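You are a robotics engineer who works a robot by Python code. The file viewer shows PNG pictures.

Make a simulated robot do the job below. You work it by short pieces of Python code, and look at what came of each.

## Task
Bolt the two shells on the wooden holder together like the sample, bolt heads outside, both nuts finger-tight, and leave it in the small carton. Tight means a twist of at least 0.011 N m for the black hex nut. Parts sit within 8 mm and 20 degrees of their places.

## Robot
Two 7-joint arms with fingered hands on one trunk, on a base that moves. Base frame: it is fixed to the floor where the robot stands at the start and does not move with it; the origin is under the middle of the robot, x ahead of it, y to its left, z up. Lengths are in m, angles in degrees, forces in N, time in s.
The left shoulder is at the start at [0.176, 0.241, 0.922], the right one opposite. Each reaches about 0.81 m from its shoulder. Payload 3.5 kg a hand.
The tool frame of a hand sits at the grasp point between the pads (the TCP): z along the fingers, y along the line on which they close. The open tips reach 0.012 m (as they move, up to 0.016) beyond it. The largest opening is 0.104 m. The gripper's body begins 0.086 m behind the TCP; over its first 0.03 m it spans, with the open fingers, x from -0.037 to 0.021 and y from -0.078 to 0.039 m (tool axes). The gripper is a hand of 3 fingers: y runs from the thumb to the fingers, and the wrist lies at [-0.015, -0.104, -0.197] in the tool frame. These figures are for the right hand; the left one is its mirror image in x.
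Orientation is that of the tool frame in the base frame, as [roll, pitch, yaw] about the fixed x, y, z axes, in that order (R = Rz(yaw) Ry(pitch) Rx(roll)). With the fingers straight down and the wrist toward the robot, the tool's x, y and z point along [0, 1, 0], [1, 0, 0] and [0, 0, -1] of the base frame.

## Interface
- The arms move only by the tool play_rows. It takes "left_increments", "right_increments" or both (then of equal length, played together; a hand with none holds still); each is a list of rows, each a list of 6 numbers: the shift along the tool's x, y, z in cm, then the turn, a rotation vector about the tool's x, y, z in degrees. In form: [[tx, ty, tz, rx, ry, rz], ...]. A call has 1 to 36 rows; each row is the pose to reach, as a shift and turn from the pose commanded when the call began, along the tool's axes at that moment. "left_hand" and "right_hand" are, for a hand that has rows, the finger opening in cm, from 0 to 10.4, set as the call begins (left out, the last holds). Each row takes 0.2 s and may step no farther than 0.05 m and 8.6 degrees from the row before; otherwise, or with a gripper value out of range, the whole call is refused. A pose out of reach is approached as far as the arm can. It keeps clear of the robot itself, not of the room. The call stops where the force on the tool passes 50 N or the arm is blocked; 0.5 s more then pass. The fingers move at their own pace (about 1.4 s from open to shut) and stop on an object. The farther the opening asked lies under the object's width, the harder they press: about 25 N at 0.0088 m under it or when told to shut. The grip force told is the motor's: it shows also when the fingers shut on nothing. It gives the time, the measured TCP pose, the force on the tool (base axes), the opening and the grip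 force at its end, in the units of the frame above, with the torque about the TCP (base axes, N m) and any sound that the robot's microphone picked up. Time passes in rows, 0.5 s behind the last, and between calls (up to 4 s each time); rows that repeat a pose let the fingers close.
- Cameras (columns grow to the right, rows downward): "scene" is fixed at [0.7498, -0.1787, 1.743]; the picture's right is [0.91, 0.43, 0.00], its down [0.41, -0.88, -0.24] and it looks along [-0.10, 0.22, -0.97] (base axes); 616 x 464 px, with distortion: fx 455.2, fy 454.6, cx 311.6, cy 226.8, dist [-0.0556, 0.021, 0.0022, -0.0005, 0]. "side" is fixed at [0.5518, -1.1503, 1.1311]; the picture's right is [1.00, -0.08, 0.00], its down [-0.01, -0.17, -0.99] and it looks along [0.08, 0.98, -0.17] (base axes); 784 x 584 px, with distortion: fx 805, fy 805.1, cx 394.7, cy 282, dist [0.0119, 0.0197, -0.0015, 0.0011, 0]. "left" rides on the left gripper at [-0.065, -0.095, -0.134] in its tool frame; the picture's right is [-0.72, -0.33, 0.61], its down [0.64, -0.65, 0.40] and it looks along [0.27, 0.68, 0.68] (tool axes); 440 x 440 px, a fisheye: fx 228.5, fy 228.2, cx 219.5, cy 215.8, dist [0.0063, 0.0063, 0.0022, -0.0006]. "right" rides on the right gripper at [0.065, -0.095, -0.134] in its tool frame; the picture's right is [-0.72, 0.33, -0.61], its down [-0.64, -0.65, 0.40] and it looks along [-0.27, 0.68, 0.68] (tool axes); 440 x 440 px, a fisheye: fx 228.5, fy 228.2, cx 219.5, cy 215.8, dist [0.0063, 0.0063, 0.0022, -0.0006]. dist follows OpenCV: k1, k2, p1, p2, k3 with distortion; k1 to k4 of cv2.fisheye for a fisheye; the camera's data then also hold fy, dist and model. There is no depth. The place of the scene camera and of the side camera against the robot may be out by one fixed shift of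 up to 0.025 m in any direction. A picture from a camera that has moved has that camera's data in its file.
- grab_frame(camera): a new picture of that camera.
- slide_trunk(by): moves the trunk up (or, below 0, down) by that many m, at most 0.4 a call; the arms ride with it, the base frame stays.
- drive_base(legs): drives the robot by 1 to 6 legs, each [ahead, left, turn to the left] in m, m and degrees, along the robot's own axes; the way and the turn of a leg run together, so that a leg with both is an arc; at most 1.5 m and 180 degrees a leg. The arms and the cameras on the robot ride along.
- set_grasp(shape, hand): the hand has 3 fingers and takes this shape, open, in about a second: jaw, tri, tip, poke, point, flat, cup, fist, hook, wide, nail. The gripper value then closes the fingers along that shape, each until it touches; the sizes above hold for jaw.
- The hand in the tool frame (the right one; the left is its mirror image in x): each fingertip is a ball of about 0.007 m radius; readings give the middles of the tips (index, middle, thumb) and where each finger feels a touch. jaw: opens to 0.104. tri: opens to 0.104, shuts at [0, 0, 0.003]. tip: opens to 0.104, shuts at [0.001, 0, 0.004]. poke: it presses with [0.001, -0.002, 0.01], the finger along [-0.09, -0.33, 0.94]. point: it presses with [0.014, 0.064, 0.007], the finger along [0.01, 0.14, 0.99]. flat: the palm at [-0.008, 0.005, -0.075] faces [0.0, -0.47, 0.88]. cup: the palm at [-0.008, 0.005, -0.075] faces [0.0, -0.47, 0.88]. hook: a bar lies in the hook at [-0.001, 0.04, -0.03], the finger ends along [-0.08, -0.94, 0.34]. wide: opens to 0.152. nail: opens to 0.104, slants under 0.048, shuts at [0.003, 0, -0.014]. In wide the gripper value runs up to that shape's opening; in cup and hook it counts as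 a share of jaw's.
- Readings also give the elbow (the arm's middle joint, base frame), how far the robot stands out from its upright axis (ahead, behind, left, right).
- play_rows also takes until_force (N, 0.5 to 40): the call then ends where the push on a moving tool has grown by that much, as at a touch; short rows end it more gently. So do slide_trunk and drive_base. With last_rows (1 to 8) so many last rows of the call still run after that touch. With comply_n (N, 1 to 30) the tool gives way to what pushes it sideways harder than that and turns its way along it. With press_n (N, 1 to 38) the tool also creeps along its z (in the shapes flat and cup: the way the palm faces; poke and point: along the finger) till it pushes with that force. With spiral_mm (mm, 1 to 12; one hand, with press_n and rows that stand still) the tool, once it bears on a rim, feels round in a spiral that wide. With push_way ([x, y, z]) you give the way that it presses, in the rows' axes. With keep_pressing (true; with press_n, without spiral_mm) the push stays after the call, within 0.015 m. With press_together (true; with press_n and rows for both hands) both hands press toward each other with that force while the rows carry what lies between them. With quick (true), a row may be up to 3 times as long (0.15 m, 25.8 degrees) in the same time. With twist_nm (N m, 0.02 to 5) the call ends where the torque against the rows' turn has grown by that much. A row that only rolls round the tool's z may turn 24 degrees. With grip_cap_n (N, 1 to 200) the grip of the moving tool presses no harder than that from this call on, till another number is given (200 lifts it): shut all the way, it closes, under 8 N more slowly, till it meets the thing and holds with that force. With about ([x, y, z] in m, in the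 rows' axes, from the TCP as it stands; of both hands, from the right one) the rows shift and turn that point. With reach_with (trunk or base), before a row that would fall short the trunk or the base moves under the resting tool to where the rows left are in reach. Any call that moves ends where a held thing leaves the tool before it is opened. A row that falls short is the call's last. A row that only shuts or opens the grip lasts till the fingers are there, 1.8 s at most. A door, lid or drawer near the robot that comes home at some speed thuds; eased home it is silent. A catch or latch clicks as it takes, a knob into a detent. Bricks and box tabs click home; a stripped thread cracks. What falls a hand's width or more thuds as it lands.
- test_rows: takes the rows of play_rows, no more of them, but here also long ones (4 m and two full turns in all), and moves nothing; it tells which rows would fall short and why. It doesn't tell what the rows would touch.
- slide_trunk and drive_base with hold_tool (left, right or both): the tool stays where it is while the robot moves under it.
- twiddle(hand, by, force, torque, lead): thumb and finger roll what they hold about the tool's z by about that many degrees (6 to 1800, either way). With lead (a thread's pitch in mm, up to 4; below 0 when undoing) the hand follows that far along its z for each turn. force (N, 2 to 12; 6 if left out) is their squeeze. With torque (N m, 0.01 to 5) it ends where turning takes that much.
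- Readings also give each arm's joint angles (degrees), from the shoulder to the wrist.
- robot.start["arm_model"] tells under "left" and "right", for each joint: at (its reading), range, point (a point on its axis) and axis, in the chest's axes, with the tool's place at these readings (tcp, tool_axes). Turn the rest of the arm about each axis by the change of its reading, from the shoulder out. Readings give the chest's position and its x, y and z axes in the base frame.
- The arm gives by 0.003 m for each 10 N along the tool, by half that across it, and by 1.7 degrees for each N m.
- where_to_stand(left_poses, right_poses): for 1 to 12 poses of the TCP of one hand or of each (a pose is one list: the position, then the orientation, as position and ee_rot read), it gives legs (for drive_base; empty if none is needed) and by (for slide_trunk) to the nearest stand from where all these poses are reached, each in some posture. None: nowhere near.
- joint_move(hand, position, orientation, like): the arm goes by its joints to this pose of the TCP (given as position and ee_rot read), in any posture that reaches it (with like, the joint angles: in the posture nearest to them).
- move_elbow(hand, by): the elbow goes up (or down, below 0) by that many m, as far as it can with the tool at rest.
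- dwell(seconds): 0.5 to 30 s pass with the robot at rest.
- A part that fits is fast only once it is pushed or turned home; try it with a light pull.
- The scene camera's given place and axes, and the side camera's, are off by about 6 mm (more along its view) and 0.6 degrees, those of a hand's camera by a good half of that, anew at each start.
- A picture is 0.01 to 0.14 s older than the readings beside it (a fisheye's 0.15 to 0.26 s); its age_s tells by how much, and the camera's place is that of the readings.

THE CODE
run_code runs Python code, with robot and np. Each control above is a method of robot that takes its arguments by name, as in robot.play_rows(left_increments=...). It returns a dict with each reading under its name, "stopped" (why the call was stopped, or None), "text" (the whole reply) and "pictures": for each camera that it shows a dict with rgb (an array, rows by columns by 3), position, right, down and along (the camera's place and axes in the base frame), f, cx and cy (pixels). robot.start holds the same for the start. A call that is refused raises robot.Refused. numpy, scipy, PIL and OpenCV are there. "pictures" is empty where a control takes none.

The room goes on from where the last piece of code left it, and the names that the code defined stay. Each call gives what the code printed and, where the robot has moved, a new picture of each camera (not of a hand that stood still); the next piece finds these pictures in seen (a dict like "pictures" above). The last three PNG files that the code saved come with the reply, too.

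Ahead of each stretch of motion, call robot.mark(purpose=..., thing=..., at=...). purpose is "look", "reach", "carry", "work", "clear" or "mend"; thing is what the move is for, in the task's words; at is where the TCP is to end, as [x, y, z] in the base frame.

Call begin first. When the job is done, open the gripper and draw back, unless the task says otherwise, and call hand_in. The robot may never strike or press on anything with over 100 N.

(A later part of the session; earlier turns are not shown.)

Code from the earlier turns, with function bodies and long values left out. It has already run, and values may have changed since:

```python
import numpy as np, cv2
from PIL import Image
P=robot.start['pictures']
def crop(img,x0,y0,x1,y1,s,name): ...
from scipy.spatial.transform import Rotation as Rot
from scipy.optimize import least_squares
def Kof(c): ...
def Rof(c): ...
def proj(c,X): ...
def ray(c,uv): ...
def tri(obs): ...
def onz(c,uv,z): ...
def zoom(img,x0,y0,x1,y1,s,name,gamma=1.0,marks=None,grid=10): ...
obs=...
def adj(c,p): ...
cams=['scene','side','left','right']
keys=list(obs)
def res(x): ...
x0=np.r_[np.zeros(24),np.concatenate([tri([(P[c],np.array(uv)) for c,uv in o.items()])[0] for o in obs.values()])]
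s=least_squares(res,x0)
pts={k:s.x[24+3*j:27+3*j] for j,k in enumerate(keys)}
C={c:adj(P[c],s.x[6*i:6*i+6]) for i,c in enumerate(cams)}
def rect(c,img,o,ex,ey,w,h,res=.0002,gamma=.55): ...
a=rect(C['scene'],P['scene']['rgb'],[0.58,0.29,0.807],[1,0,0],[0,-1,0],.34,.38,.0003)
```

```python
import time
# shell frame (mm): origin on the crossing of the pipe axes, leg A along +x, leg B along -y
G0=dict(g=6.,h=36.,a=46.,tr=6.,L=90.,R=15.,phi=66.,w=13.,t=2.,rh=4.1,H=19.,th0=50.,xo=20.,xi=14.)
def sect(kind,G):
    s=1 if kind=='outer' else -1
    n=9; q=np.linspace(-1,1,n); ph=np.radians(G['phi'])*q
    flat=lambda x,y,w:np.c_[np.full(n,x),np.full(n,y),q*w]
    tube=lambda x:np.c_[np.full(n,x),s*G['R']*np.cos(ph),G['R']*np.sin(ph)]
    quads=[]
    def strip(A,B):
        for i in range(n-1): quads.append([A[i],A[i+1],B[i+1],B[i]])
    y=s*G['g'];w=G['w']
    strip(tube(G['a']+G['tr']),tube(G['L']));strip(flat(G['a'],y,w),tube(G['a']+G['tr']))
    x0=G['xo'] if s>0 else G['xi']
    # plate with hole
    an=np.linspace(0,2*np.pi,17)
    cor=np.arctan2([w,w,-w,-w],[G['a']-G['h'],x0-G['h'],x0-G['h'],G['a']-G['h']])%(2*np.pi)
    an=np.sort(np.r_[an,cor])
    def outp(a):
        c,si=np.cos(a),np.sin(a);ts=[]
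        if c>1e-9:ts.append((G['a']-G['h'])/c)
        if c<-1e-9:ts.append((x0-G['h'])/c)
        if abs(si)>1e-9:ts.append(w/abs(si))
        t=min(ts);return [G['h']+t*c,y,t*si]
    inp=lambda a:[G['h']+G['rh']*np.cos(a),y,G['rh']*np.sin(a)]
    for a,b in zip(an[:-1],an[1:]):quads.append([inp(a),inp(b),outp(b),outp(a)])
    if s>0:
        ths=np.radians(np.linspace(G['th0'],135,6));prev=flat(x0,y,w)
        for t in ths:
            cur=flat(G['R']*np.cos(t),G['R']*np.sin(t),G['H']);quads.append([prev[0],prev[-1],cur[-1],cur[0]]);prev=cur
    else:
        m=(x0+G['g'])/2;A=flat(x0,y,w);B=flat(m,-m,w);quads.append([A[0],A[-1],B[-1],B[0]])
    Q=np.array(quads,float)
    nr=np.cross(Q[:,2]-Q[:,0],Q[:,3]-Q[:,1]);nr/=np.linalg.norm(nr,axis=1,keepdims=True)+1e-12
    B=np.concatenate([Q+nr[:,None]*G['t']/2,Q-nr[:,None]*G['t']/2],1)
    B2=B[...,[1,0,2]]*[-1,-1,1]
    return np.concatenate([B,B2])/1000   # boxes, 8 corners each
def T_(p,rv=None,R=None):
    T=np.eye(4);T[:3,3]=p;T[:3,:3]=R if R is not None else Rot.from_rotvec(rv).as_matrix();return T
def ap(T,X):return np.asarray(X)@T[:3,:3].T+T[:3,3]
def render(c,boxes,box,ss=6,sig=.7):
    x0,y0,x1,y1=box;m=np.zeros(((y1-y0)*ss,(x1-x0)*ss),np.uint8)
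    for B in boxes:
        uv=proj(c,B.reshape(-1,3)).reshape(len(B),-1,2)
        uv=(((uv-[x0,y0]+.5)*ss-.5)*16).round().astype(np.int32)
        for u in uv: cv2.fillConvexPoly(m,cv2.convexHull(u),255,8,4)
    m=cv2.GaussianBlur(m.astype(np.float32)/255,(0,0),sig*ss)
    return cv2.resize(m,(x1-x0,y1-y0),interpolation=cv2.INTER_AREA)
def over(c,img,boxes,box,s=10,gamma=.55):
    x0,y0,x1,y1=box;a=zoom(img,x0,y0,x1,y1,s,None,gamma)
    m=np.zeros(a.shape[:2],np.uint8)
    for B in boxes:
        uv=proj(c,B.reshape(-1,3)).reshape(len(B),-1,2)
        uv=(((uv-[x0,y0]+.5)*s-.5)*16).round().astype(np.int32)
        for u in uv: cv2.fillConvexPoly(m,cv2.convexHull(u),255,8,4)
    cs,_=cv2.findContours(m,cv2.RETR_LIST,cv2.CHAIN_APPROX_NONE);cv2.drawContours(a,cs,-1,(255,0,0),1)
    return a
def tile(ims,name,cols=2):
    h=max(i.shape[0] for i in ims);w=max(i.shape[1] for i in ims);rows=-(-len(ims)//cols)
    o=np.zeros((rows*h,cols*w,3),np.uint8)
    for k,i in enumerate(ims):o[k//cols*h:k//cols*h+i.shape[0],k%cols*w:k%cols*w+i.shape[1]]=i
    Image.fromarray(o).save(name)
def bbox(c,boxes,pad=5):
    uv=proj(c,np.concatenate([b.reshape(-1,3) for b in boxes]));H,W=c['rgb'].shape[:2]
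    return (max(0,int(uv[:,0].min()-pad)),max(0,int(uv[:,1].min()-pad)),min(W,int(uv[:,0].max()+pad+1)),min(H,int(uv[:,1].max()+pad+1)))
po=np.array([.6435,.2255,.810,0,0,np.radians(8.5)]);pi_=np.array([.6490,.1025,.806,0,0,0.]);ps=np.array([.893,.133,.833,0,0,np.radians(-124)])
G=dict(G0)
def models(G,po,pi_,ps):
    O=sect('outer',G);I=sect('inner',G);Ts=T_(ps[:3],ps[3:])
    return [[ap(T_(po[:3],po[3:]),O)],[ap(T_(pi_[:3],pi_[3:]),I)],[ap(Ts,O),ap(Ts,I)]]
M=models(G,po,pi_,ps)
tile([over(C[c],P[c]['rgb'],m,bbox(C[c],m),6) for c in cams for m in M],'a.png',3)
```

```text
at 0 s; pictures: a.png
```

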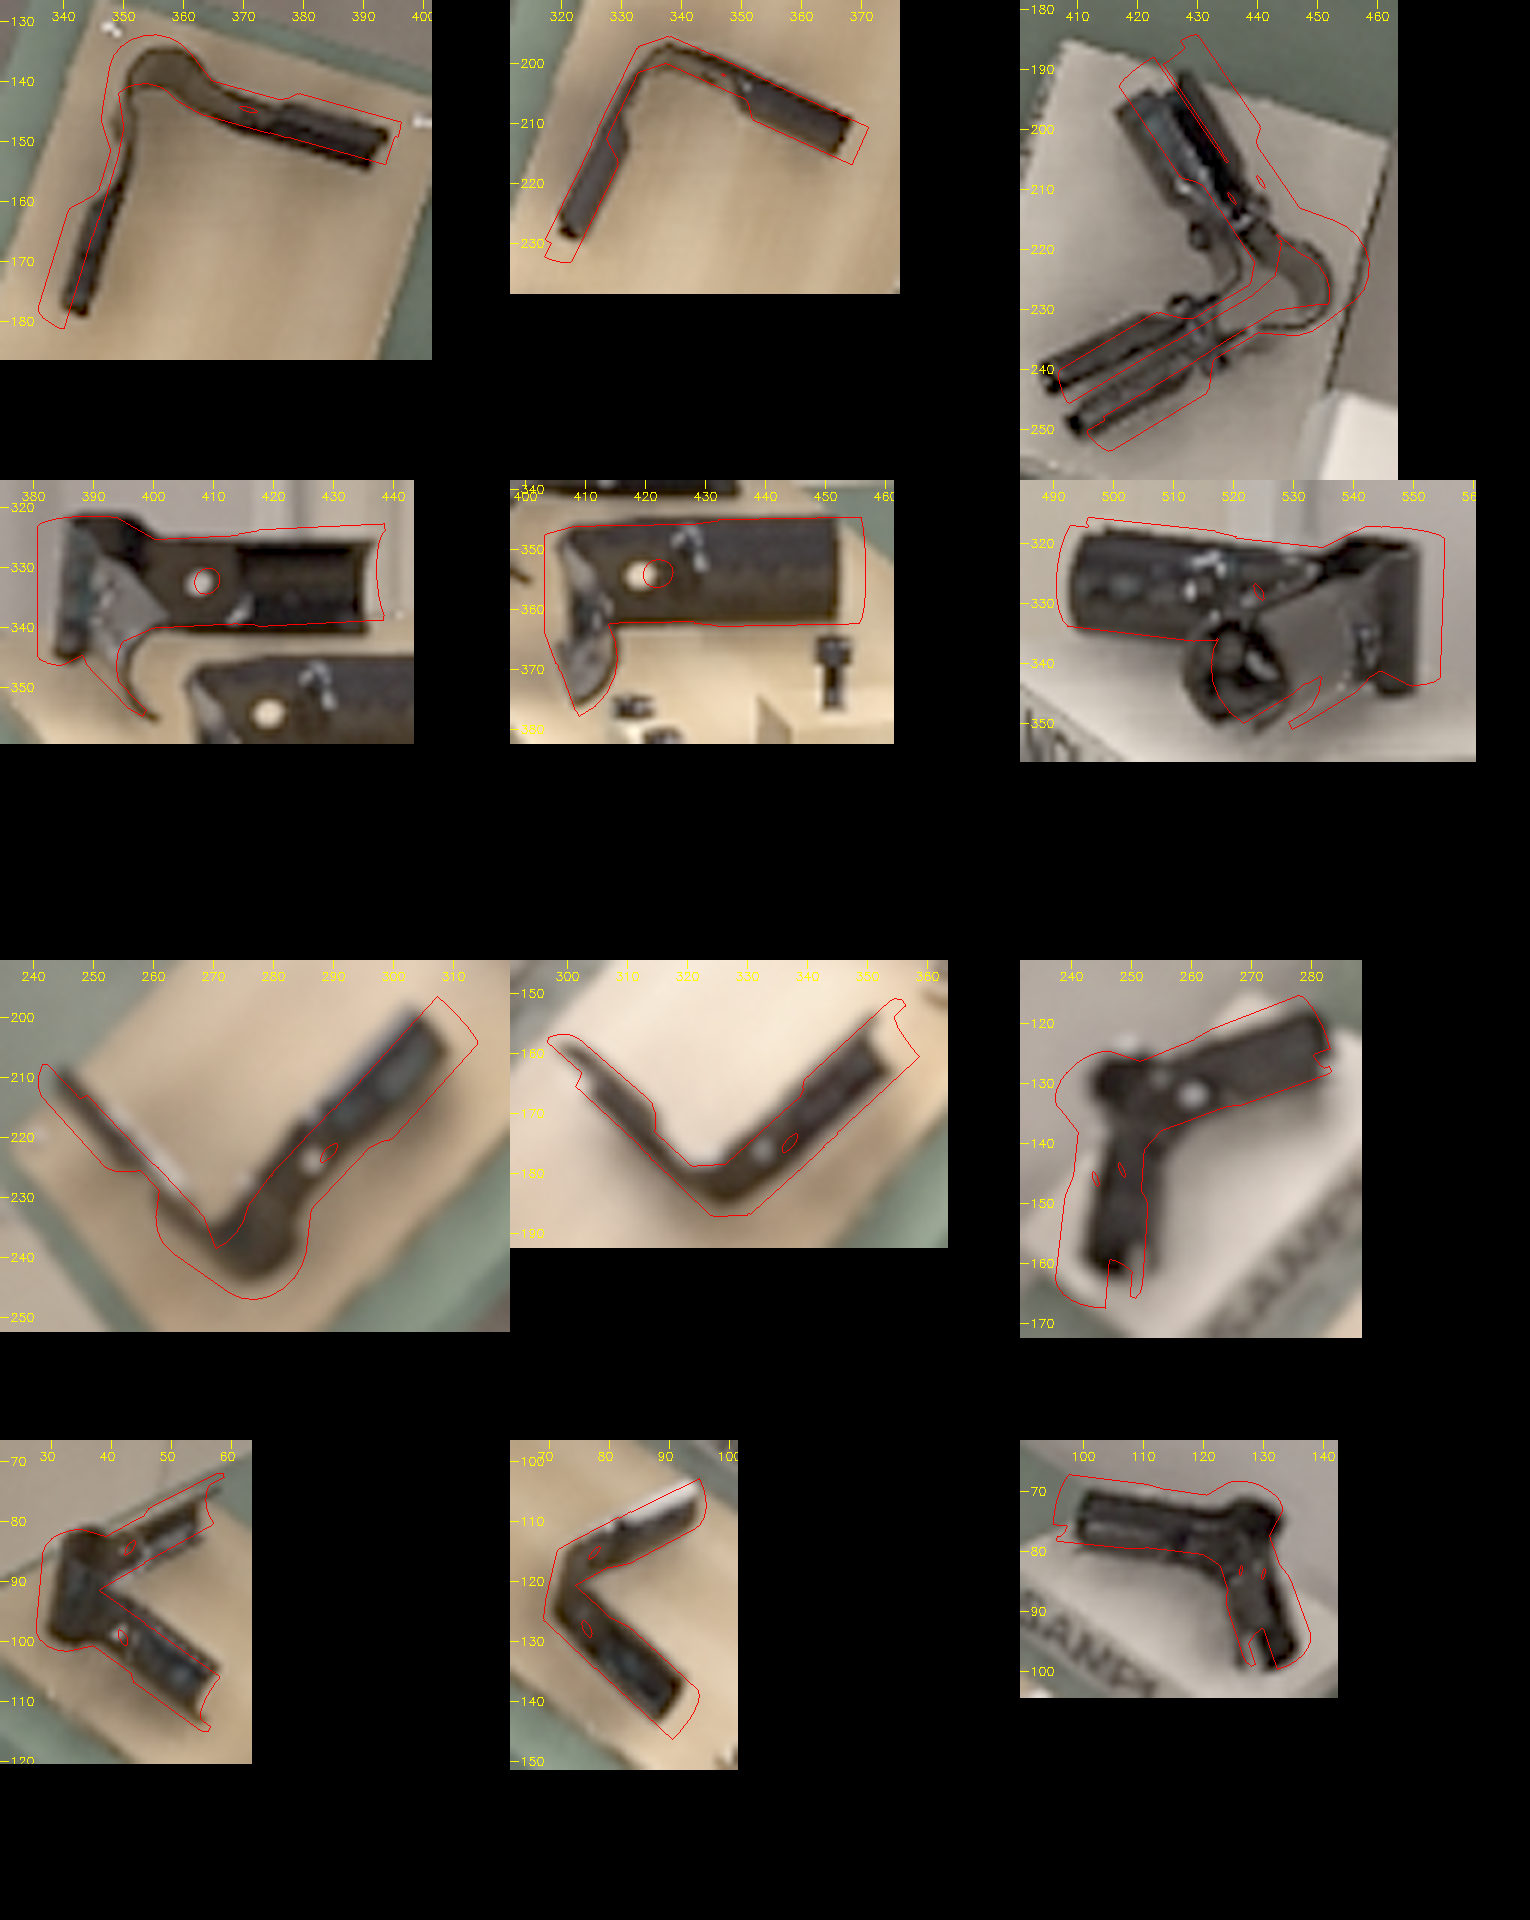

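```python
def alpha(img,k=25,fg=50):
    g=img.astype(np.float32).mean(2)
    cl=cv2.morphologyEx(g,cv2.MORPH_CLOSE,cv2.getStructuringElement(cv2.MORPH_ELLIPSE,(k,k)))
    m=((g<.55*cl)&(g<75)).astype(np.uint8);m=cv2.dilate(m,np.ones((5,5),np.uint8))
    bg=cv2.inpaint(g.astype(np.uint8),m,3,cv2.INPAINT_TELEA).astype(np.float32)
    return np.clip((bg-g)/np.maximum(bg-fg,25),0,1)
AL={c:alpha(P[c]['rgb'],31,dict(scene=35,side=25,left=40,right=35)[c]) for c in cams}
gk=['g','h','a','tr','L','R','phi','w','rh','H','th0','xo','xi']
boxes={(c,i):bbox(C[c],M[i],4) for c in cams for i in range(3)}
sg=dict(scene=.6,side=.6,left=1.1,right=.7)
def unpack(x):
    G=dict(G0);G.update(zip(gk,x[:13]));sc=np.array([.001]*3+[.02]*3)
    return G,po+x[13:19]*sc,pi_+x[19:25]*sc,ps+x[25:31]*sc,x[31:].reshape(4,2)
def shiftc(c,d):
    c=dict(c);c['cx']+=d[0];c['cy']+=d[1];return c
def resf(x):
    G,a,b,c_,sh=unpack(x);Mm=models(G,a,b,c_);r=[]
    for j,c in enumerate(cams):
        for i in range(3):
            bx=boxes[c,i];mm=Mm[i] if not(c=='side' and i<2) else Mm[0]+Mm[1]
            r.append((render(shiftc(C[c],sh[j]),mm,bx,5,sg[c])-AL[c][bx[1]:bx[3],bx[0]:bx[2]]).ravel())
    r.append(sh.ravel()*2);r.append((x[:13]-xg)*.1)
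    return np.concatenate(r)
def gn(f,x,step,it=8,lam=.01,verbose=False):
    r=f(x)
    for k in range(it):
        J=np.array([(f(x+step[i]*np.eye(len(x))[i])-f(x-step[i]*np.eye(len(x))[i]))/(2*step[i]) for i in range(len(x))]).T
        w=1/np.sqrt(1+(r/.35)**2);A=J.T@(J*w[:,None]);gr=J.T@(w*r)
        best=None
        for l,m in((lam,1),(lam,2),(lam*30,1),(lam*30,.4)):
            xn=x-m*np.linalg.solve(A+l*np.diag(np.diag(A))+1e-6*np.eye(len(x)),gr);rn=f(xn);cn=np.sqrt(1+(rn/.35)**2).sum()
            if best is None or cn<best[0]:best=(cn,xn,rn)
        if best[0]>=np.sqrt(1+(r/.35)**2).sum():break
        _,x,r=best
        if verbose:print(k,(r**2).sum().round(1),end='; ')
    return x,r
xg=np.array([G0[k] for k in gk]);x=np.r_[xg,np.zeros(18+8)];x[4]=85;x[1]=32;x[2]=42;x[5]=13.5
t=time.time();x,r=gn(resf,x,np.r_[np.ones(13)*.5,np.ones(18)*.5,np.ones(8)*.3],7,verbose=True);print(time.time()-t)
G,po1,pi1,ps1,sh=unpack(x);print({k:round(v,1) for k,v in G.items()},po1.round(4),pi1.round(4),ps1.round(4),sh.round(2))
M1=models(G,po1,pi1,ps1)
tile([over(shiftc(C[c],sh[j]),P[c]['rgb'],m,bbox(C[c],m),6) for j,c in enumerate(cams) for m in M1],'a.png',3)
```

```text
0 1962.8; 1 1518.7; 2 1382.7; 3 1340.4; 4 1327.9; 5 1324.9; 6 1323.8; 22.687445163726807
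{'g': np.float64(6.8), 'h': np.float64(28.1), 'a': np.float64(31.2), 'tr': np.float64(12.2), 'L': np.float64(81.1), 'R': np.float64(14.9), 'phi': np.float64(74.8), 'w': np.float64(14.7), 't': 2.0, 'rh': np.float64(4.0), 'H': np.float64(20.0), 'th0': np.float64(54.4), 'xo': np.float64(16.3), 'xi': np.float64(14.4)} [0.6488 0.2243 0.8108 0.0634 0.0673 0.1518] [ 0.6524  0.1036  0.8063  0.     -0.0026 -0.0202] [ 0.8839  0.1226  0.833   0.0027 -0.0042 -2.2335] [[0.07 0.37]
 [0.11 0.34]
 [0.18 0.4 ]
 [0.03 0.42]]
at 0 s; pictures: a.png
```

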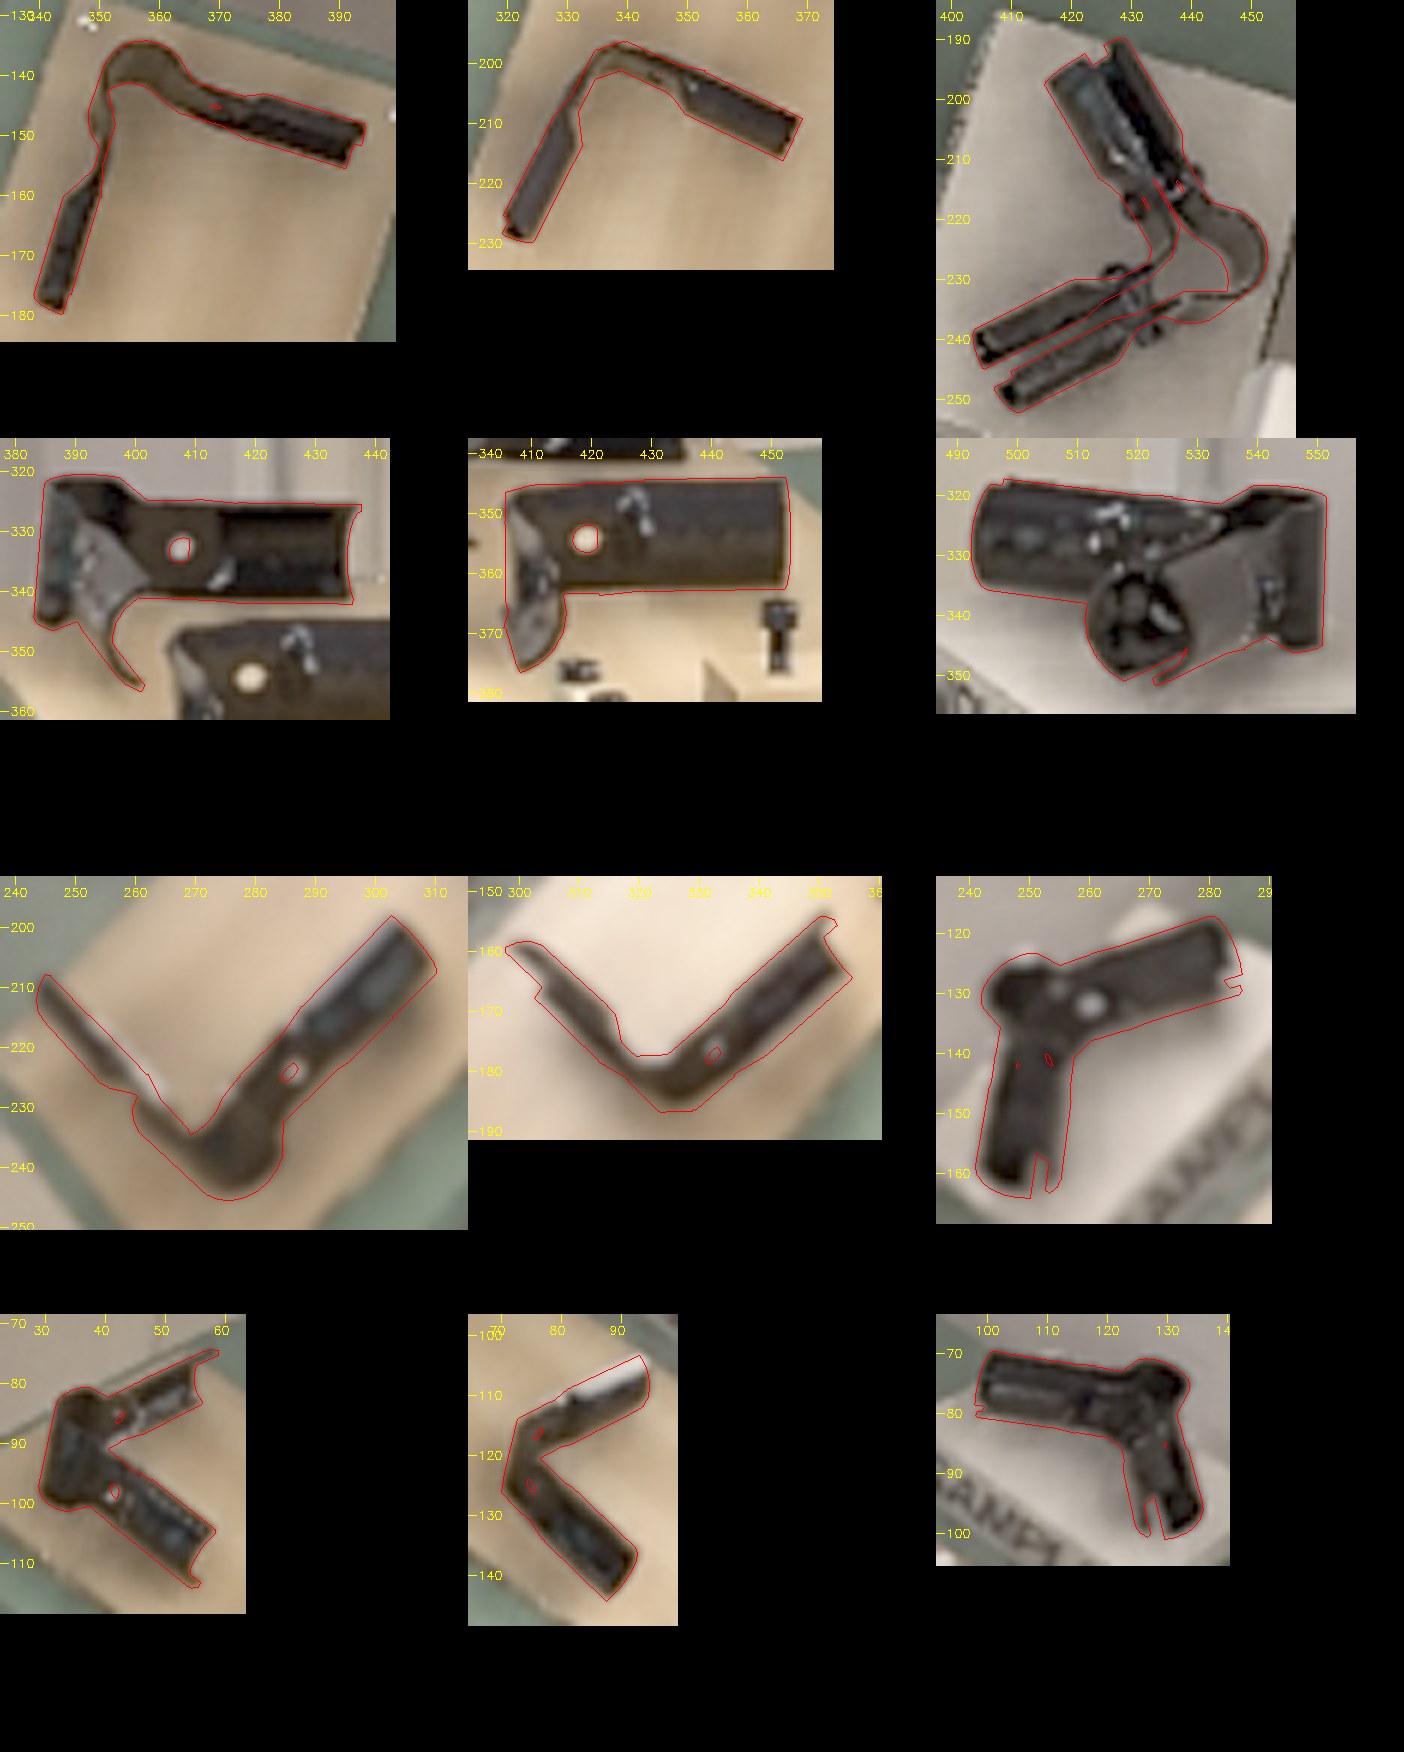

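```python
G.update(g=6.0,h=28.,a=39.,tr=5.,L=81.,R=14.7,phi=72.,w=14.,H=19.5,xo=17.,xi=14.)
To=T_(po1[:3],po1[3:]);Ti=T_(pi1[:3],pi1[3:])
def axes(y,z):
    z=np.array(z,float);z/=np.linalg.norm(z);y=np.array(y,float);y-=z*(y@z);y/=np.linalg.norm(y);return np.c_[np.cross(y,z),y,z]
def pose6(T):return list(np.round(T[:3,3],4))+list(np.round(Rot.from_matrix(T[:3,:3]).as_euler('xyz',degrees=True),2))
def Tof(p,e):return T_(p,R=Rot.from_euler('xyz',e,degrees=True).as_matrix())
MIR=np.array([[0,-1,0],[-1,0,0],[0,0,1.]])
def nutpose(leg,al=40,e=50,d=.008):
    al,e=np.radians([al,e]);y=np.array([np.cos(al),0,-np.sin(al)]);z=np.sin(e)*np.array([0,1,0])-np.cos(e)*np.array([np.sin(al),0,np.cos(al)])
    p=np.array([.028,-.007-d,0])-.004*z
    if leg=='B':y,z,p=MIR@y,MIR@z,MIR@p
    return T_(p,R=axes(y,z))
def boltpose(leg,d=.02):
    y,z,p=np.array([1.,0,0]),np.array([0,-1.,0]),np.array([.028,d,0])
    if leg=='B':y,z,p=MIR@y,MIR@z,MIR@p
    return T_(p,R=axes(y,z))
f=lambda T:[float(v) for v in pose6(T)]
LA,RA,RB,LB=To@boltpose('A'),To@nutpose('A'),To@boltpose('B'),To@nutpose('B')
for nm,l,r in(('A',[LA],[RA]),('B',[LB],[RB]),('AB',[LA,LB],[RA,RB])):
    o=robot.where_to_stand(left_poses=[f(t) for t in l],right_poses=[f(t) for t in r]);print(nm,o['text'])
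for uv in[(337,299),(413,325),(390,410),(310,383)]:print(onz(C['scene'],uv,.85).round(3))
print(tri([(C['scene'],np.array((337,299))),(C['side'],np.array((486.5,364.5)))]),tri([(C['scene'],np.array((310,383))),(C['side'],np.array((533.5,399.5)))]))
for uv in[(337,120.5),(473,161),(252,368)]:print(onz(C['scene'],uv,.783).round(3))
```

```text
A legs: [[0.15, 0.075, 0.0]]
by: 0.0
B legs: [[0.15, 0.45, 0.0], [0.0, 0.0, -60.0]]
by: 0.0
AB legs: [[0.3, 0.525, 0.0], [0.0, 0.0, -30.0]]
by: 0.1
[ 0.75  -0.102  0.85 ]
[ 0.902 -0.085  0.85 ]
[ 0.923 -0.244  0.85 ]
[ 0.77  -0.264  0.85 ]
(array([ 0.74944883, -0.10122821,  0.84034211]), [array([-0.4, -0.3]), array([0.6, 0. ])]) (array([ 0.77040216, -0.26502192,  0.8421708 ]), [array([0.1, 0.1]), array([-0.3,  0. ])])
[0.583 0.271 0.783]
[0.899 0.312 0.783]
[ 0.655 -0.295  0.783]
at 0 s; pictures: scene, side
```

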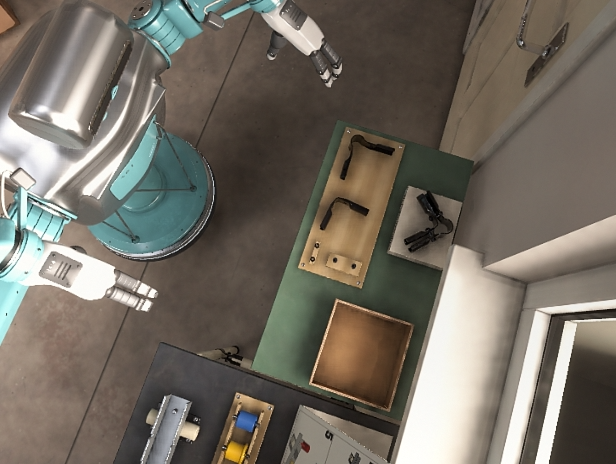

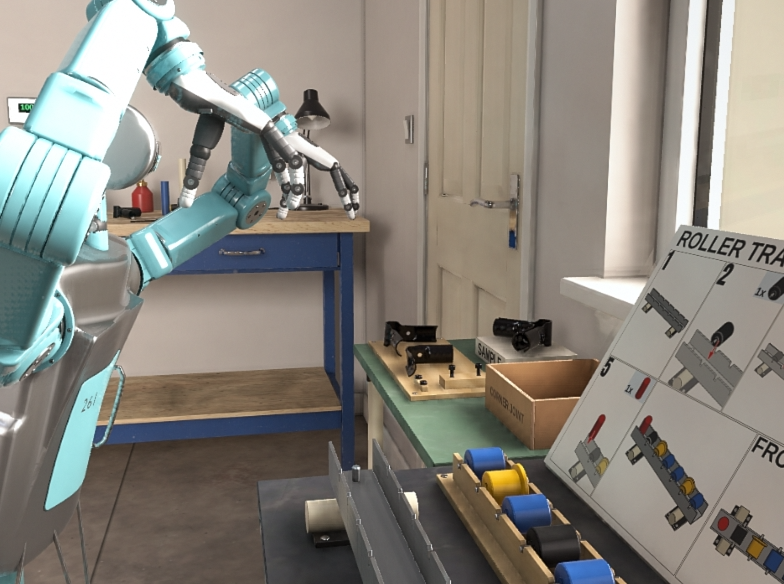

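```python
AM=robot.start['arm_model']
def rodr(a,t):
    K=np.array([[0,-a[2],a[1]],[a[2],0,-a[0]],[-a[1],a[0],0]]);return np.eye(3)+np.sin(t)*K+(1-np.cos(t))*K@K
_A={h:(np.array(AM[h]['at']),np.array(AM[h]['point']),np.array(AM[h]['axis'])/np.linalg.norm(AM[h]['axis'],axis=1,keepdims=True),np.array(AM[h]['range'])) for h in AM}
def fk(h,q,full=False):
    at,pt,ax,_=_A[h];R=np.eye(3);p=np.zeros(3);ps=[];as_=[]
    for i in range(7):
        ps.append(R@pt[i]+p);as_.append(R@ax[i]);r=rodr(ax[i],np.radians(q[i]-at[i]));p=p+R@(pt[i]-r@pt[i]);R=R@r
    T=T_(R@np.array(AM[h]['tcp'])+p,R=R@np.array(AM[h]['tool_axes']).T)
    return (T,np.array(ps),np.array(as_)) if full else T
def ik(h,T,q0,it=60):
    lo,hi=_A[h][3].T;q=np.clip(np.array(q0,float),lo,hi)
    for k in range(it):
        Tc,ps,ax=fk(h,q,True);e=np.r_[T[:3,3]-Tc[:3,3],.2*Rot.from_matrix(T[:3,:3]@Tc[:3,:3].T).as_rotvec()]
        J=np.r_[np.cross(ax,Tc[:3,3]-ps).T,.2*ax.T]
        u=(q-(lo+hi)/2)/((hi-lo)/2);w=np.clip(1.02-u**8,0.02,1)
        Jw=J*w;Jp=Jw.T@np.linalg.inv(J@Jw.T+1e-5*np.eye(6))
        dq=Jp@e
        if k<it-15: z=-.15*u**3;dq+=z-Jp@(J@z)
        dq*=min(1,.35/max(abs(dq).max(),1e-9));q=np.clip(q+np.degrees(dq),lo,hi)
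    Tc=fk(h,q);err=np.linalg.norm(T[:3,3]-Tc[:3,3])+.2*np.linalg.norm(Rot.from_matrix(T[:3,:3]@Tc[:3,:3].T).as_rotvec())
    return q,err,min((q-lo).min(),(hi-q).min())
def chest(x,y,hd,z,pitch,fwd):
    R=Rot.from_euler('z',hd,degrees=True).as_matrix();return T_(np.array([x,y,z])+R@[fwd,0,0],R=R@Rot.from_euler('y',pitch,degrees=True).as_matrix())
seeds={'left':[[60,30,-30,80,60,-50,0],[100,45,-50,100,90,-90,60],[40,30,-30,80,0,0,0],[60,30,-30,80,-90,60,90],[60,30,-30,80,90,-60,-90]],
       'right':[[60,30,-30,80,-60,50,0],[100,45,-50,100,-70,90,-110],[40,30,-30,80,0,0,0],[60,30,-30,80,90,-60,-90],[60,30,-30,80,-90,60,90]]}
def best(h,Tc,T):
    o=[ik(h,np.linalg.inv(Tc)@T,s) for s in seeds[h]];o.sort(key=lambda r:(r[1]>.002,-r[2] if r[1]<=.002 else r[1]));return o[0]
for h in('left','right'):
    T,ps,ax=fk(h,_A[h][0],True);print(np.linalg.norm(ps[3]-ps[1]),np.linalg.norm(ps[5]-ps[3]),np.linalg.norm(ps[6]-ps[5]),ap(np.linalg.inv(T),ps[5:]).round(3),(T[:3,:3].T@ax[6]).round(2))
for st in[(.2,.15,0,1.15,10,.08),(.28,.2,-10,1.15,10,.08),(.3,.5,-40,1.15,10,.08),(.32,.45,-30,1.2,10,.08),(.4,.62,-60,1.15,10,.08)]:
    Tc=chest(*st);print(st)
    for nm,h,T in(('LA','left',LA),('RA','right',RA),('LB','left',LB),('RB','right',RB)):
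        q,e,m=best(h,Tc,T);print('  ',nm,q.round(),round(e,3),round(m),ap(Tc,fk(h,q,True)[1][3]).round(2))
```

```text
0.3029349930265568 0.27989633795389324 0.05496371530382568 [[ 0.015 -0.104 -0.197]
 [ 0.015 -0.071 -0.153]] [ 0.  -0.6 -0.8]
0.30299065992205104 0.279891461105908 0.05496371530382566 [[-0.015 -0.105 -0.197]
 [-0.015 -0.071 -0.153]] [0.  0.6 0.8]
(0.2, 0.15, 0, 1.15, 10, 0.08)
   LA [ 24.  50. -60. 102.  56.  18.  75.] 0.0 42 [0.37 0.61 0.94]
   RA [  69.   23.  -81.   83.  -90.   49. -107.] 0.0 46 [ 0.55 -0.18  1.  ]
   LB [  77.   -9.  -65.   17.   83. -107.  -21.] 0.017 8 [0.58 0.32 1.04]
   RB [  7. -17. -61.  72.  85.  90.   6.] 0.0 6 [0.3  0.02 0.86]
(0.28, 0.2, -10, 1.15, 10, 0.08)
   LA [-26.  10.  -1. 117. 104. -29. -10.] 0.0 27 [0.28 0.5  0.89]
   RA [  67.   24.  -84.   96.  -95.   50. -103.] 0.0 47 [ 0.56 -0.19  0.99]
   LB [ 71.  20. -79.  72. 104. -92.  12.] 0.0 23 [0.69 0.45 1.01]
   RB [-10. -11. -62.  84.  71.  80.   6.] 0.0 12 [0.26 0.04 0.87]
(0.3, 0.5, -40, 1.15, 10, 0.08)
   LA [ -8.  12. -40. 109.  92.  38.  -2.] 0.0 35 [0.5  0.7  0.86]
   RA [ 70.   1. -62.  40.  92. -90.  16.] 0.0 24 [0.44 0.09 1.01]
   LB [ 67.  12. -63.  55.  95. -85.  26.] 0.0 30 [0.75 0.48 0.99]
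   RB [ -6.  12. -41. 108.  95.  31.  -4.] 0.0 35 [0.15 0.26 0.85]
(0.32, 0.45, -30, 1.2, 10, 0.08)
   LA [-15.   5. -35.  99.  59.  24.  25.] 0.0 28 [0.44 0.67 0.91]
   RA [ 56.  20. -61.  69.  90. -80.  29.] 0.0 35 [0.44 0.01 1.  ]
   LB [ 63.   2. -66.  47.  91. -84.  18.] 0.0 25 [0.73 0.47 1.02]
   RB [-19.   8. -34. 101.  65.  36.  22.] 0.0 31 [0.17 0.23 0.92]
(0.4, 0.62, -60, 1.15, 10, 0.08)
   LA [ -5.   1. -46. 100.  86.  61.  -1.] 0.0 24 [0.62 0.69 0.85]
   RA [ 75. -11. -59.  22.  82. -98.  -4.] 0.047 12 [0.45 0.22 1.04]
   LB [ 61.  22. -58.  70.  91. -74.  44.] 0.0 41 [0.85 0.5  0.98]
   RB [  1.  14. -30. 103.   3.  -4.  96.] 0.0 37 [0.18 0.4  0.85]
at 0 s; pictures: none, as the robot has not moved
```

```python
print('handle',tri([(C['scene'],np.array((520.,42))),(C['side'],np.array((488.,205)))]),tri([(C['scene'],np.array((546.,55))),(C['side'],np.array((513.,208)))]))
print('base edge',onz(C['scene'],(215,195),.12).round(3),'sill',tri([(C['scene'],np.array((454.,244))),(C['side'],np.array((562.,279)))]))
def down(p,yaw):
    a=np.radians(yaw);return T_(p,R=axes([np.cos(a),np.sin(a),0],[0,0,-1]))
def nutpick(h,p,yaw,e):
    T=down(p,yaw);s=1 if h=='right' else -1
    T[:3,:3]=T[:3,:3]@Rot.from_euler('y',-s*(90-e),degrees=True).as_matrix();return T
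print((nutpick('right',[0,0,0],0,45)[:3,:3].T@[0,0,-1]).round(2),(nutpose('A',35,45)[:3,:3].T@[0,1,0]).round(2),(nutpose('B',35,45)[:3,:3].T@[-1,0,0]).round(2))
RA=To@nutpose('A',35,45);LB=To@nutpose('B',35,45)
L=[('LP','left',down(pts['b1'],-45)),('RS0','right',down(ap(Ti,[.01,-.01,.008]),-46)),('RS1','right',down(ap(To,[.01,-.01,.008]),-36)),('LA','left',LA),('RA','right',RA),
   ('RN30','right',nutpick('right',pts['n2'],37,45)),('RN60','right',nutpick('right',pts['n2'],67,45)),('RP','right',down(pts['b2'],30)),('LN','left',nutpick('left',pts['n1'],-53,45)),('LN','left',nutpick('left',pts['n1'],-23,45))]
for st in[(.2,.12,-5,1.05,18,.12),(.22,.15,-10,1.15,10,.08),(.25,.15,-10,1.25,5,.04)]:
    Tc=chest(*st);print(st)
    for nm,h,T in L:
        q,e,m=best(h,Tc,T);print('  ',nm,q.round(),round(e,3),round(m),ap(Tc,fk(h,q,True)[1][3]).round(2))
```

```text
handle (array([0.85654267, 0.44653346, 1.01959199]), [array([-0.1, -0.1]), array([0.1, 0. ])]) (array([0.90860179, 0.44742825, 1.01341897]), [array([-0.7, -0.4]), array([ 0.7, -0. ])])
base edge [0.19  0.117 0.12 ] sill (array([0.89949948, 0.07076089, 0.92856287]), [array([0., 0.]), array([-0.1,  0. ])])
[0.71 0.   0.71] [ 0.71 -0.    0.71] [-0.71 -0.    0.71]
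(0.2, 0.12, -5, 1.05, 18, 0.12)
   LP [ 95.   7. -82. 101.  50. -76.  54.] 0.0 30 [0.66 0.33 0.98]
   RS0 [ 129.   -8. -112.  107.  -94.   94.  -28.] 0.0 15 [ 0.6  -0.09  1.14]
   RS1 [ 107.  -23.  -95.   84. -117.  113.  -46.] 0.0 0 [ 0.6  -0.01  1.04]
   LA [-11.  33.   4. 129.  93. -24.  28.] 0.0 15 [0.28 0.52 0.81]
   RA [ 92.  15. -85.  95. -95.  54. -89.] 0.0 38 [ 0.6  -0.21  0.96]
   RN30 [  28.    8.  -45.  141.  -27. -101.  -25.] 0.0 3 [ 0.39 -0.16  0.75]
   RN60 [ 43.  43. -49. 144.  14. -78. -15.] 0.04 0 [ 0.42 -0.33  0.84]
   RP [ 105.   43.  -92.  116. -119.   59. -134.] 0.0 28 [ 0.54 -0.34  1.03]
   LN [ 106.  -14. -106.  106.   34. -103.   58.] 0.0 9 [0.64 0.22 1.02]
   LN [ 103.  -23. -104.   82.   45. -115.   69.] 0.033 0 [0.61 0.18 1.01]
(0.22, 0.15, -10, 1.15, 10, 0.08)
   LP [ 70.   7. -79.  91.  34. -70.  48.] 0.0 30 [0.62 0.33 1.  ]
   RS0 [ 102.   -8. -118.   99. -113.   92.  -32.] 0.0 15 [ 0.58 -0.09  1.15]
   RS1 [  78.  -21.  -98.   78.   40. -108.  123.] 0.0 2 [ 0.55 -0.01  1.04]
   LA [-17.  12.   8. 110. 103. -37.  -2.] 0.0 34 [0.27 0.45 0.87]
   RA [  73.    9.  -87.   77.  -92.   50. -111.] 0.0 32 [ 0.54 -0.17  1.01]
   RN30 [ 30.  27. -61. 125. -18. -83.   3.] 0.0 19 [ 0.36 -0.24  0.89]
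   RN60 [ 30.  44. -56. 129.   8. -52. -18.] 0.0 15 [ 0.34 -0.31  0.93]
   RP [ 74.  36. -81. 101.  51. -54.  30.] 0.0 43 [ 0.48 -0.3   1.04]
   LN [ 50.  -8. -84.  91. -16. -97.  23.] 0.0 15 [0.54 0.27 0.92]
   LN [  61.  -23.  -90.   62.   -1. -111.   49.] 0.021 0 [0.54 0.19 0.98]
(0.25, 0.15, -10, 1.25, 5, 0.04)
   LP [ 51.   2. -75.  75.  23. -58.  39.] 0.0 25 [0.57 0.32 1.04]
   RS0 [  79.   -8. -121.   85. -130.   90.  -37.] 0.0 15 [ 0.55 -0.08  1.15]
   RS1 [  46.  -21.  -85.   63.    3. -100.  106.] 0.0 2 [0.47 0.01 1.04]
   LA [  7.  45. -58.  82.  46.  38.  82.] 0.0 62 [0.41 0.57 1.02]
   RA [  57.    2.  -85.   55.  -89.   46. -132.] 0.0 25 [ 0.51 -0.12  1.07]
   RN30 [ 18.  25. -61. 107. -27. -64.  11.] 0.0 37 [ 0.33 -0.22  0.98]
   RN60 [ 32.  43. -75. 109. -11. -36.   3.] 0.0 35 [ 0.35 -0.3   1.04]
   RP [ 56.  31. -78.  86.  45. -44.  21.] 0.0 54 [ 0.46 -0.26  1.08]
   LN [ 32. -12. -78.  70. -32. -77.  25.] 0.0 11 [0.47 0.27 0.99]
   LN [ 45. -23. -90.  34. -11. -91.  54.] 0.136 0 [0.49 0.2  1.04]
at 0 s; pictures: none, as the robot has not moved
```

```python
S=robot.start
def upd(r,quiet=False):
    global S
    S={**S,**{k:v for k,v in r.items() if k!='pictures'}}
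    if not quiet: print(r['text'])
    return r
def cur(h):return Tof(S[h+'_position'],S[h+'_ee_rot'])
robot.mark(purpose='reach',thing='inner shell',at=[0.66,0.09,0.82])
upd(robot.set_grasp(shape='tip',hand='left'),True)
upd(robot.set_grasp(shape='tip',hand='right'),True)
r=upd(robot.slide_trunk(by=0.22,hold_tool='both'))
```

```text
t: 5.7
left_position: [0.52, 0.2262, 1.0181]
left_ee_rot: [-179.9, 0.0, 90.0]
left_ft_force: [0.5, 0.2, -0.5]
left_ft_torque: [0.03, -0.01, 0.0]
left_opening: 0.1045
left_grip_force: 0.0
left_shape: tip
left_fingertips: [[0.0004, 0.0581, 0.0026], [0.0092, -0.0044, -0.0472], [0.0001, -0.0601, 0.0021]]
left_joint angles: [101.6, 56.3, -77.9, 120.2, 64.4, -84.4, 63.0]
left_elbow: [0.2731, 0.4765, 1.1567]
right_position: [0.4414, -0.2374, 1.0698]
right_ee_rot: [-179.9, 0.0, 90.0]
right_ft_force: [-0.1, 0.5, -0.2]
right_ft_torque: [-0.01, 0.01, -0.02]
right_opening: 0.1039
right_grip_force: 0.1
right_shape: tip
right_fingertips: [[-0.0002, 0.0577, 0.0021], [-0.0093, -0.0038, -0.0475], [-0.0002, -0.0595, 0.0017]]
right_joint angles: [126.6, 65.0, -91.4, 133.7, -100.8, 85.2, -110.8]
right_elbow: [0.2217, -0.5008, 1.2133]
trunk travel left (down, up): [-0.245, 0.509]
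robot x, y, heading: [0.0038, -0.0028, -0.2]
stands out: [0.588, 0.24, 0.542, 0.562]
chest position: [0.0637, -0.0003, 1.1512]
chest axes: [[0.9844, 0.0, -0.176], [0.0, 1.0, 0.0], [0.176, 0.0, 0.9844]]
at 6 s; pictures: scene, side
```

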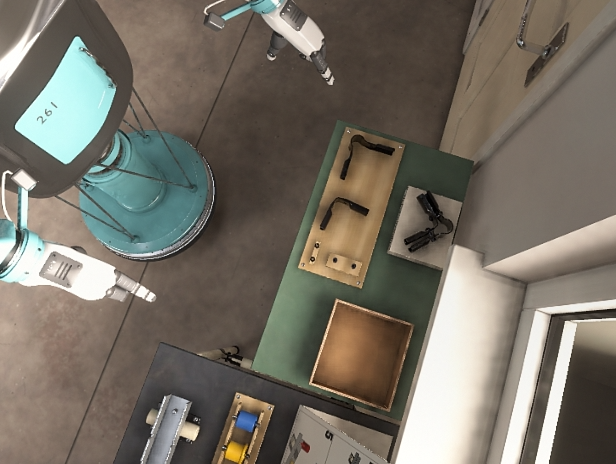

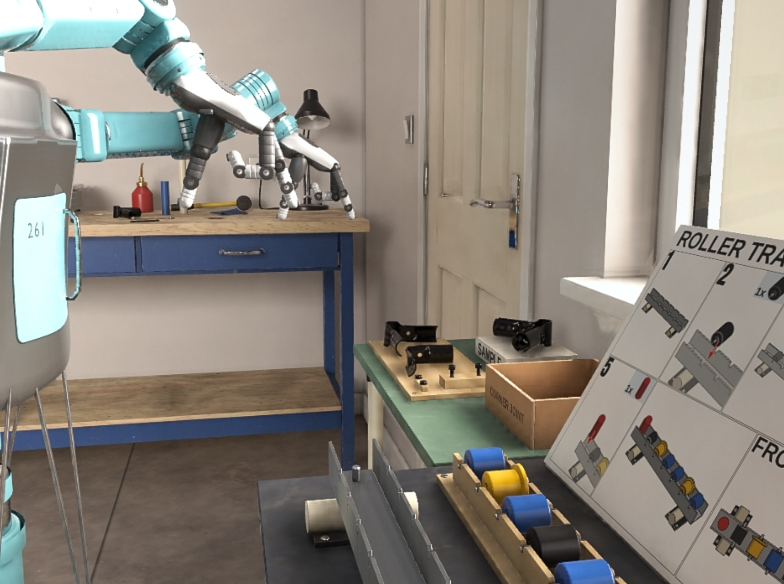

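```python
zoom(seen['side']['rgb'],150,40,370,230,5,'a.png',.8,grid=20)
L=[('LS0','left',down(ap(Ti,[.01,-.01,.008]),-46)),('LS1','left',down(ap(To,[.01,-.01,.008]),-36)),('LP','left',down(pts['b1'],-45)),('LA','left',LA),('RA','right',RA),
   ('RN7','right',nutpick('right',pts['n2'],7,45)),('RN37','right',nutpick('right',pts['n2'],37,45)),('RN67','right',nutpick('right',pts['n2'],67,45)),('RP','right',down(pts['b2'],30)),('LN','left',nutpick('left',pts['n1'],-53,45)),('LN','left',nutpick('left',pts['n1'],-83,45))]
for st in[(.22,.15,-10),(.22,.18,-15),(.26,.15,-5)]:
    Tc=chest(*st,1.151,10.1,.06);print(st)
    for nm,h,T in L:
        q,e,m=best(h,Tc,T);print('  ',nm,q.round(),round(e,3),round(m),ap(Tc,fk(h,q,True)[1][3]).round(2))
```

```text
(0.22, 0.15, -10)
   LS0 [ 50.  25. -62. 117.  28. -79.  36.] 0.0 27 [0.55 0.44 0.94]
   LS1 [ 42.  47. -55. 132.  30. -75.  42.] 0.0 12 [0.5  0.55 0.97]
   LP [ 71.   6. -78.  86.  35. -68.  44.] 0.0 29 [0.6  0.33 1.  ]
   LA [  5.  56. -44. 107.  60.  24.  69.] 0.0 37 [0.39 0.61 0.96]
   RA [  74.    7.  -86.   71.  -89.   51. -116.] 0.0 30 [ 0.52 -0.16  1.01]
   RN7 [ 20.  -3. -43. 107. -47. -90.  -1.] 0.0 20 [ 0.33 -0.08  0.85]
   RN37 [ 35.  28. -63. 122. -15. -81.   6.] 0.0 22 [ 0.36 -0.24  0.9 ]
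   RN67 [ 34.  43. -57. 125.  10. -51. -18.] 0.0 19 [ 0.33 -0.31  0.94]
   RP [ 62.  30. -61.  96.  48. -63.  16.] 0.0 48 [ 0.45 -0.27  0.99]
   LN [ 52.  -8. -84.  88. -14. -94.  24.] 0.0 15 [0.53 0.27 0.93]
   LN [ 50.   8. -80. 104.  -5. -70.   1.] 0.0 31 [0.54 0.35 0.92]
(0.22, 0.18, -15)
   LS0 [ 48.  25. -61. 118.  25. -81.  39.] 0.0 26 [0.57 0.45 0.93]
   LS1 [ 40.  48. -54. 134.  26. -78.  47.] 0.0 10 [0.53 0.56 0.96]
   LP [ 71.   7. -77.  86.  34. -69.  48.] 0.0 30 [0.62 0.33 1.  ]
   LA [ -4.  54. -37. 110.  67.  23.  60.] 0.0 34 [0.4  0.62 0.96]
   RA [  74.    4.  -85.   66.  -86.   54. -124.] 0.0 27 [ 0.5  -0.13  1.01]
   RN7 [ 24.  -0. -46. 105. -40. -90.  -0.] 0.0 23 [ 0.33 -0.08  0.86]
   RN37 [ 41.  29. -67. 119. -10. -77.   7.] 0.0 25 [ 0.35 -0.23  0.92]
   RN67 [ 40.  43. -62. 121.  17. -46. -22.] 0.0 23 [ 0.31 -0.29  0.95]
   RP [ 65.  26. -63.  89.  53. -61.   9.] 0.0 49 [ 0.44 -0.24  0.99]
   LN [ 55.  -8. -84.  85. -12. -96.  28.] 0.0 15 [0.54 0.27 0.94]
   LN [ 51.   7. -79. 102.  -7. -73.   5.] 0.0 30 [0.56 0.35 0.92]
(0.26, 0.15, -5)
   LS0 [ 50.  20. -67. 119.  25. -82.  38.] 0.0 25 [0.56 0.44 0.93]
   LS1 [ 38.  40. -55. 135.  25. -81.  39.] 0.0 9 [0.51 0.55 0.94]
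   LP [ 70.   0. -82.  88.  33. -70.  47.] 0.0 23 [0.62 0.33 1.  ]
   LA [-15.  14.   1. 110. 102. -35.  -2.] 0.0 34 [0.27 0.46 0.87]
   RA [  72.   19.  -87.   90.  -99.   48. -101.] 0.0 42 [ 0.57 -0.19  1.01]
   RN7 [  7.  -3. -38. 119. -54. -89.  -5.] 0.0 20 [ 0.33 -0.06  0.85]
   RN37 [ 20.  31. -55. 132. -23. -84.   3.] 0.0 12 [ 0.37 -0.24  0.88]
   RN67 [ 39.  57. -73. 135.  -5. -52.   5.] 0.0 9 [ 0.39 -0.34  0.99]
   RP [ 69.  46. -77. 111.  47. -56.  35.] 0.0 33 [ 0.5  -0.31  1.04]
   LN [ 42. -14. -81.  87. -25. -93.  16.] 0.0 9 [0.5  0.27 0.91]
   LN [ 46.   2. -83. 104.  -9. -73.  -1.] 0.0 25 [0.54 0.35 0.91]
at 6 s; pictures: a.png
```

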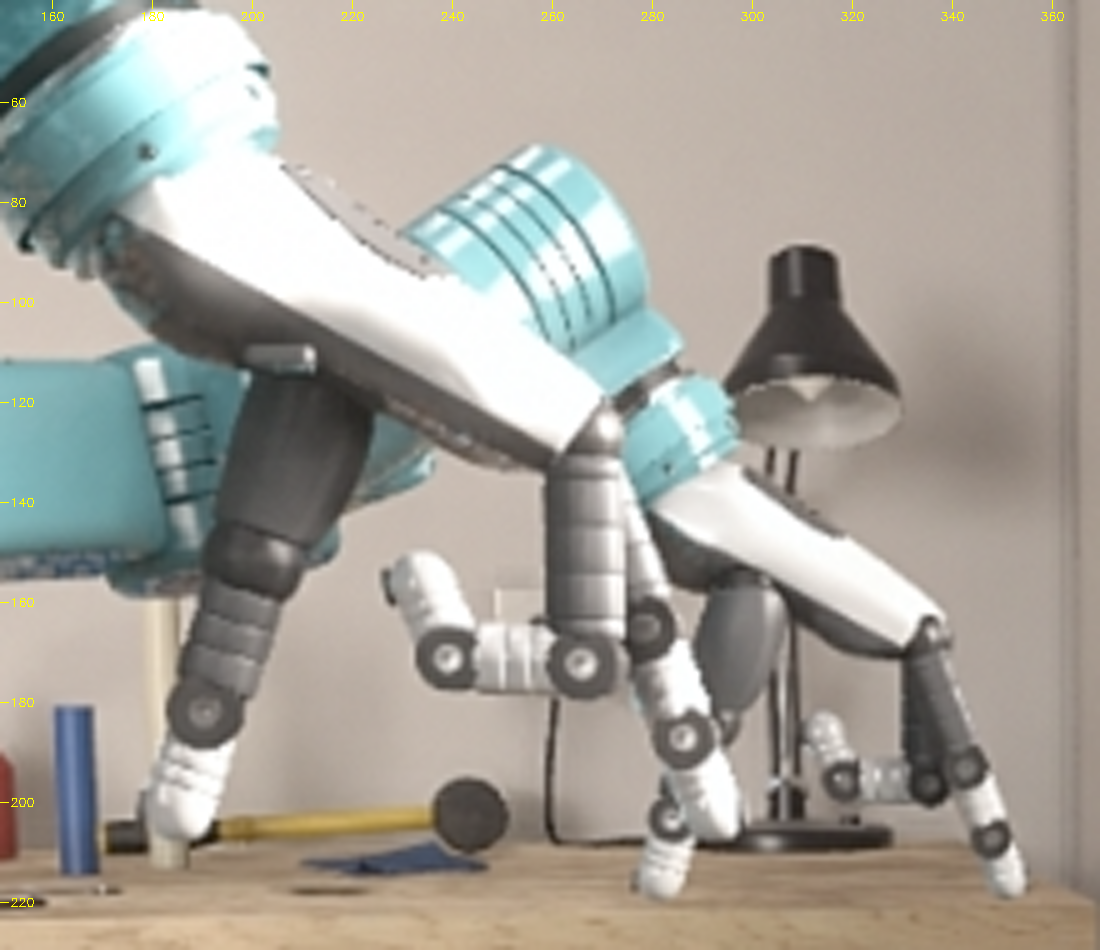

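```python
robot.mark(purpose='reach',thing='inner shell',at=[0.66,0.09,0.82])
r=upd(robot.drive_base(legs=[[0.205,0.178,-12]]))
```

```text
t: 7.9
left_position: [0.7757, 0.2727, 1.0187]
left_ee_rot: [-180.0, 0.0, 78.0]
left_ft_force: [0.4, -0.6, 0.2]
left_ft_torque: [0.0, 0.04, -0.01]
left_opening: 0.1045
left_grip_force: 0.0
left_shape: tip
left_fingertips: [[0.0004, 0.0581, 0.0026], [0.0092, -0.0044, -0.0472], [0.0001, -0.0601, 0.0021]]
left_joint angles: [101.6, 56.3, -77.8, 120.2, 64.5, -84.4, 63.0]
left_elbow: [0.5864, 0.5675, 1.1567]
right_position: [0.6032, -0.1667, 1.0683]
right_ee_rot: [180.0, 0.0, 78.1]
right_ft_force: [-0.1, 0.9, -0.2]
right_ft_torque: [0.0, 0.01, -0.01]
right_opening: 0.1039
right_grip_force: 0.1
right_shape: tip
right_fingertips: [[-0.0002, 0.0577, 0.0021], [-0.0093, -0.0038, -0.0475], [-0.0002, -0.0595, 0.0017]]
right_joint angles: [126.6, 65.0, -91.4, 133.8, -100.8, 85.2, -110.8]
right_elbow: [0.3325, -0.3788, 1.2135]
trunk travel left (down, up): [-0.245, 0.509]
robot x, y, heading: [0.2148, 0.1597, -11.8]
stands out: [0.588, 0.24, 0.542, 0.562]
chest position: [0.2822, 0.1461, 1.1517]
chest axes: [[0.9634, -0.2025, -0.1759], [0.2057, 0.9786, -0.0001], [0.1722, -0.0361, 0.9844]]
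at 8 s; pictures: scene, right, left, side
```

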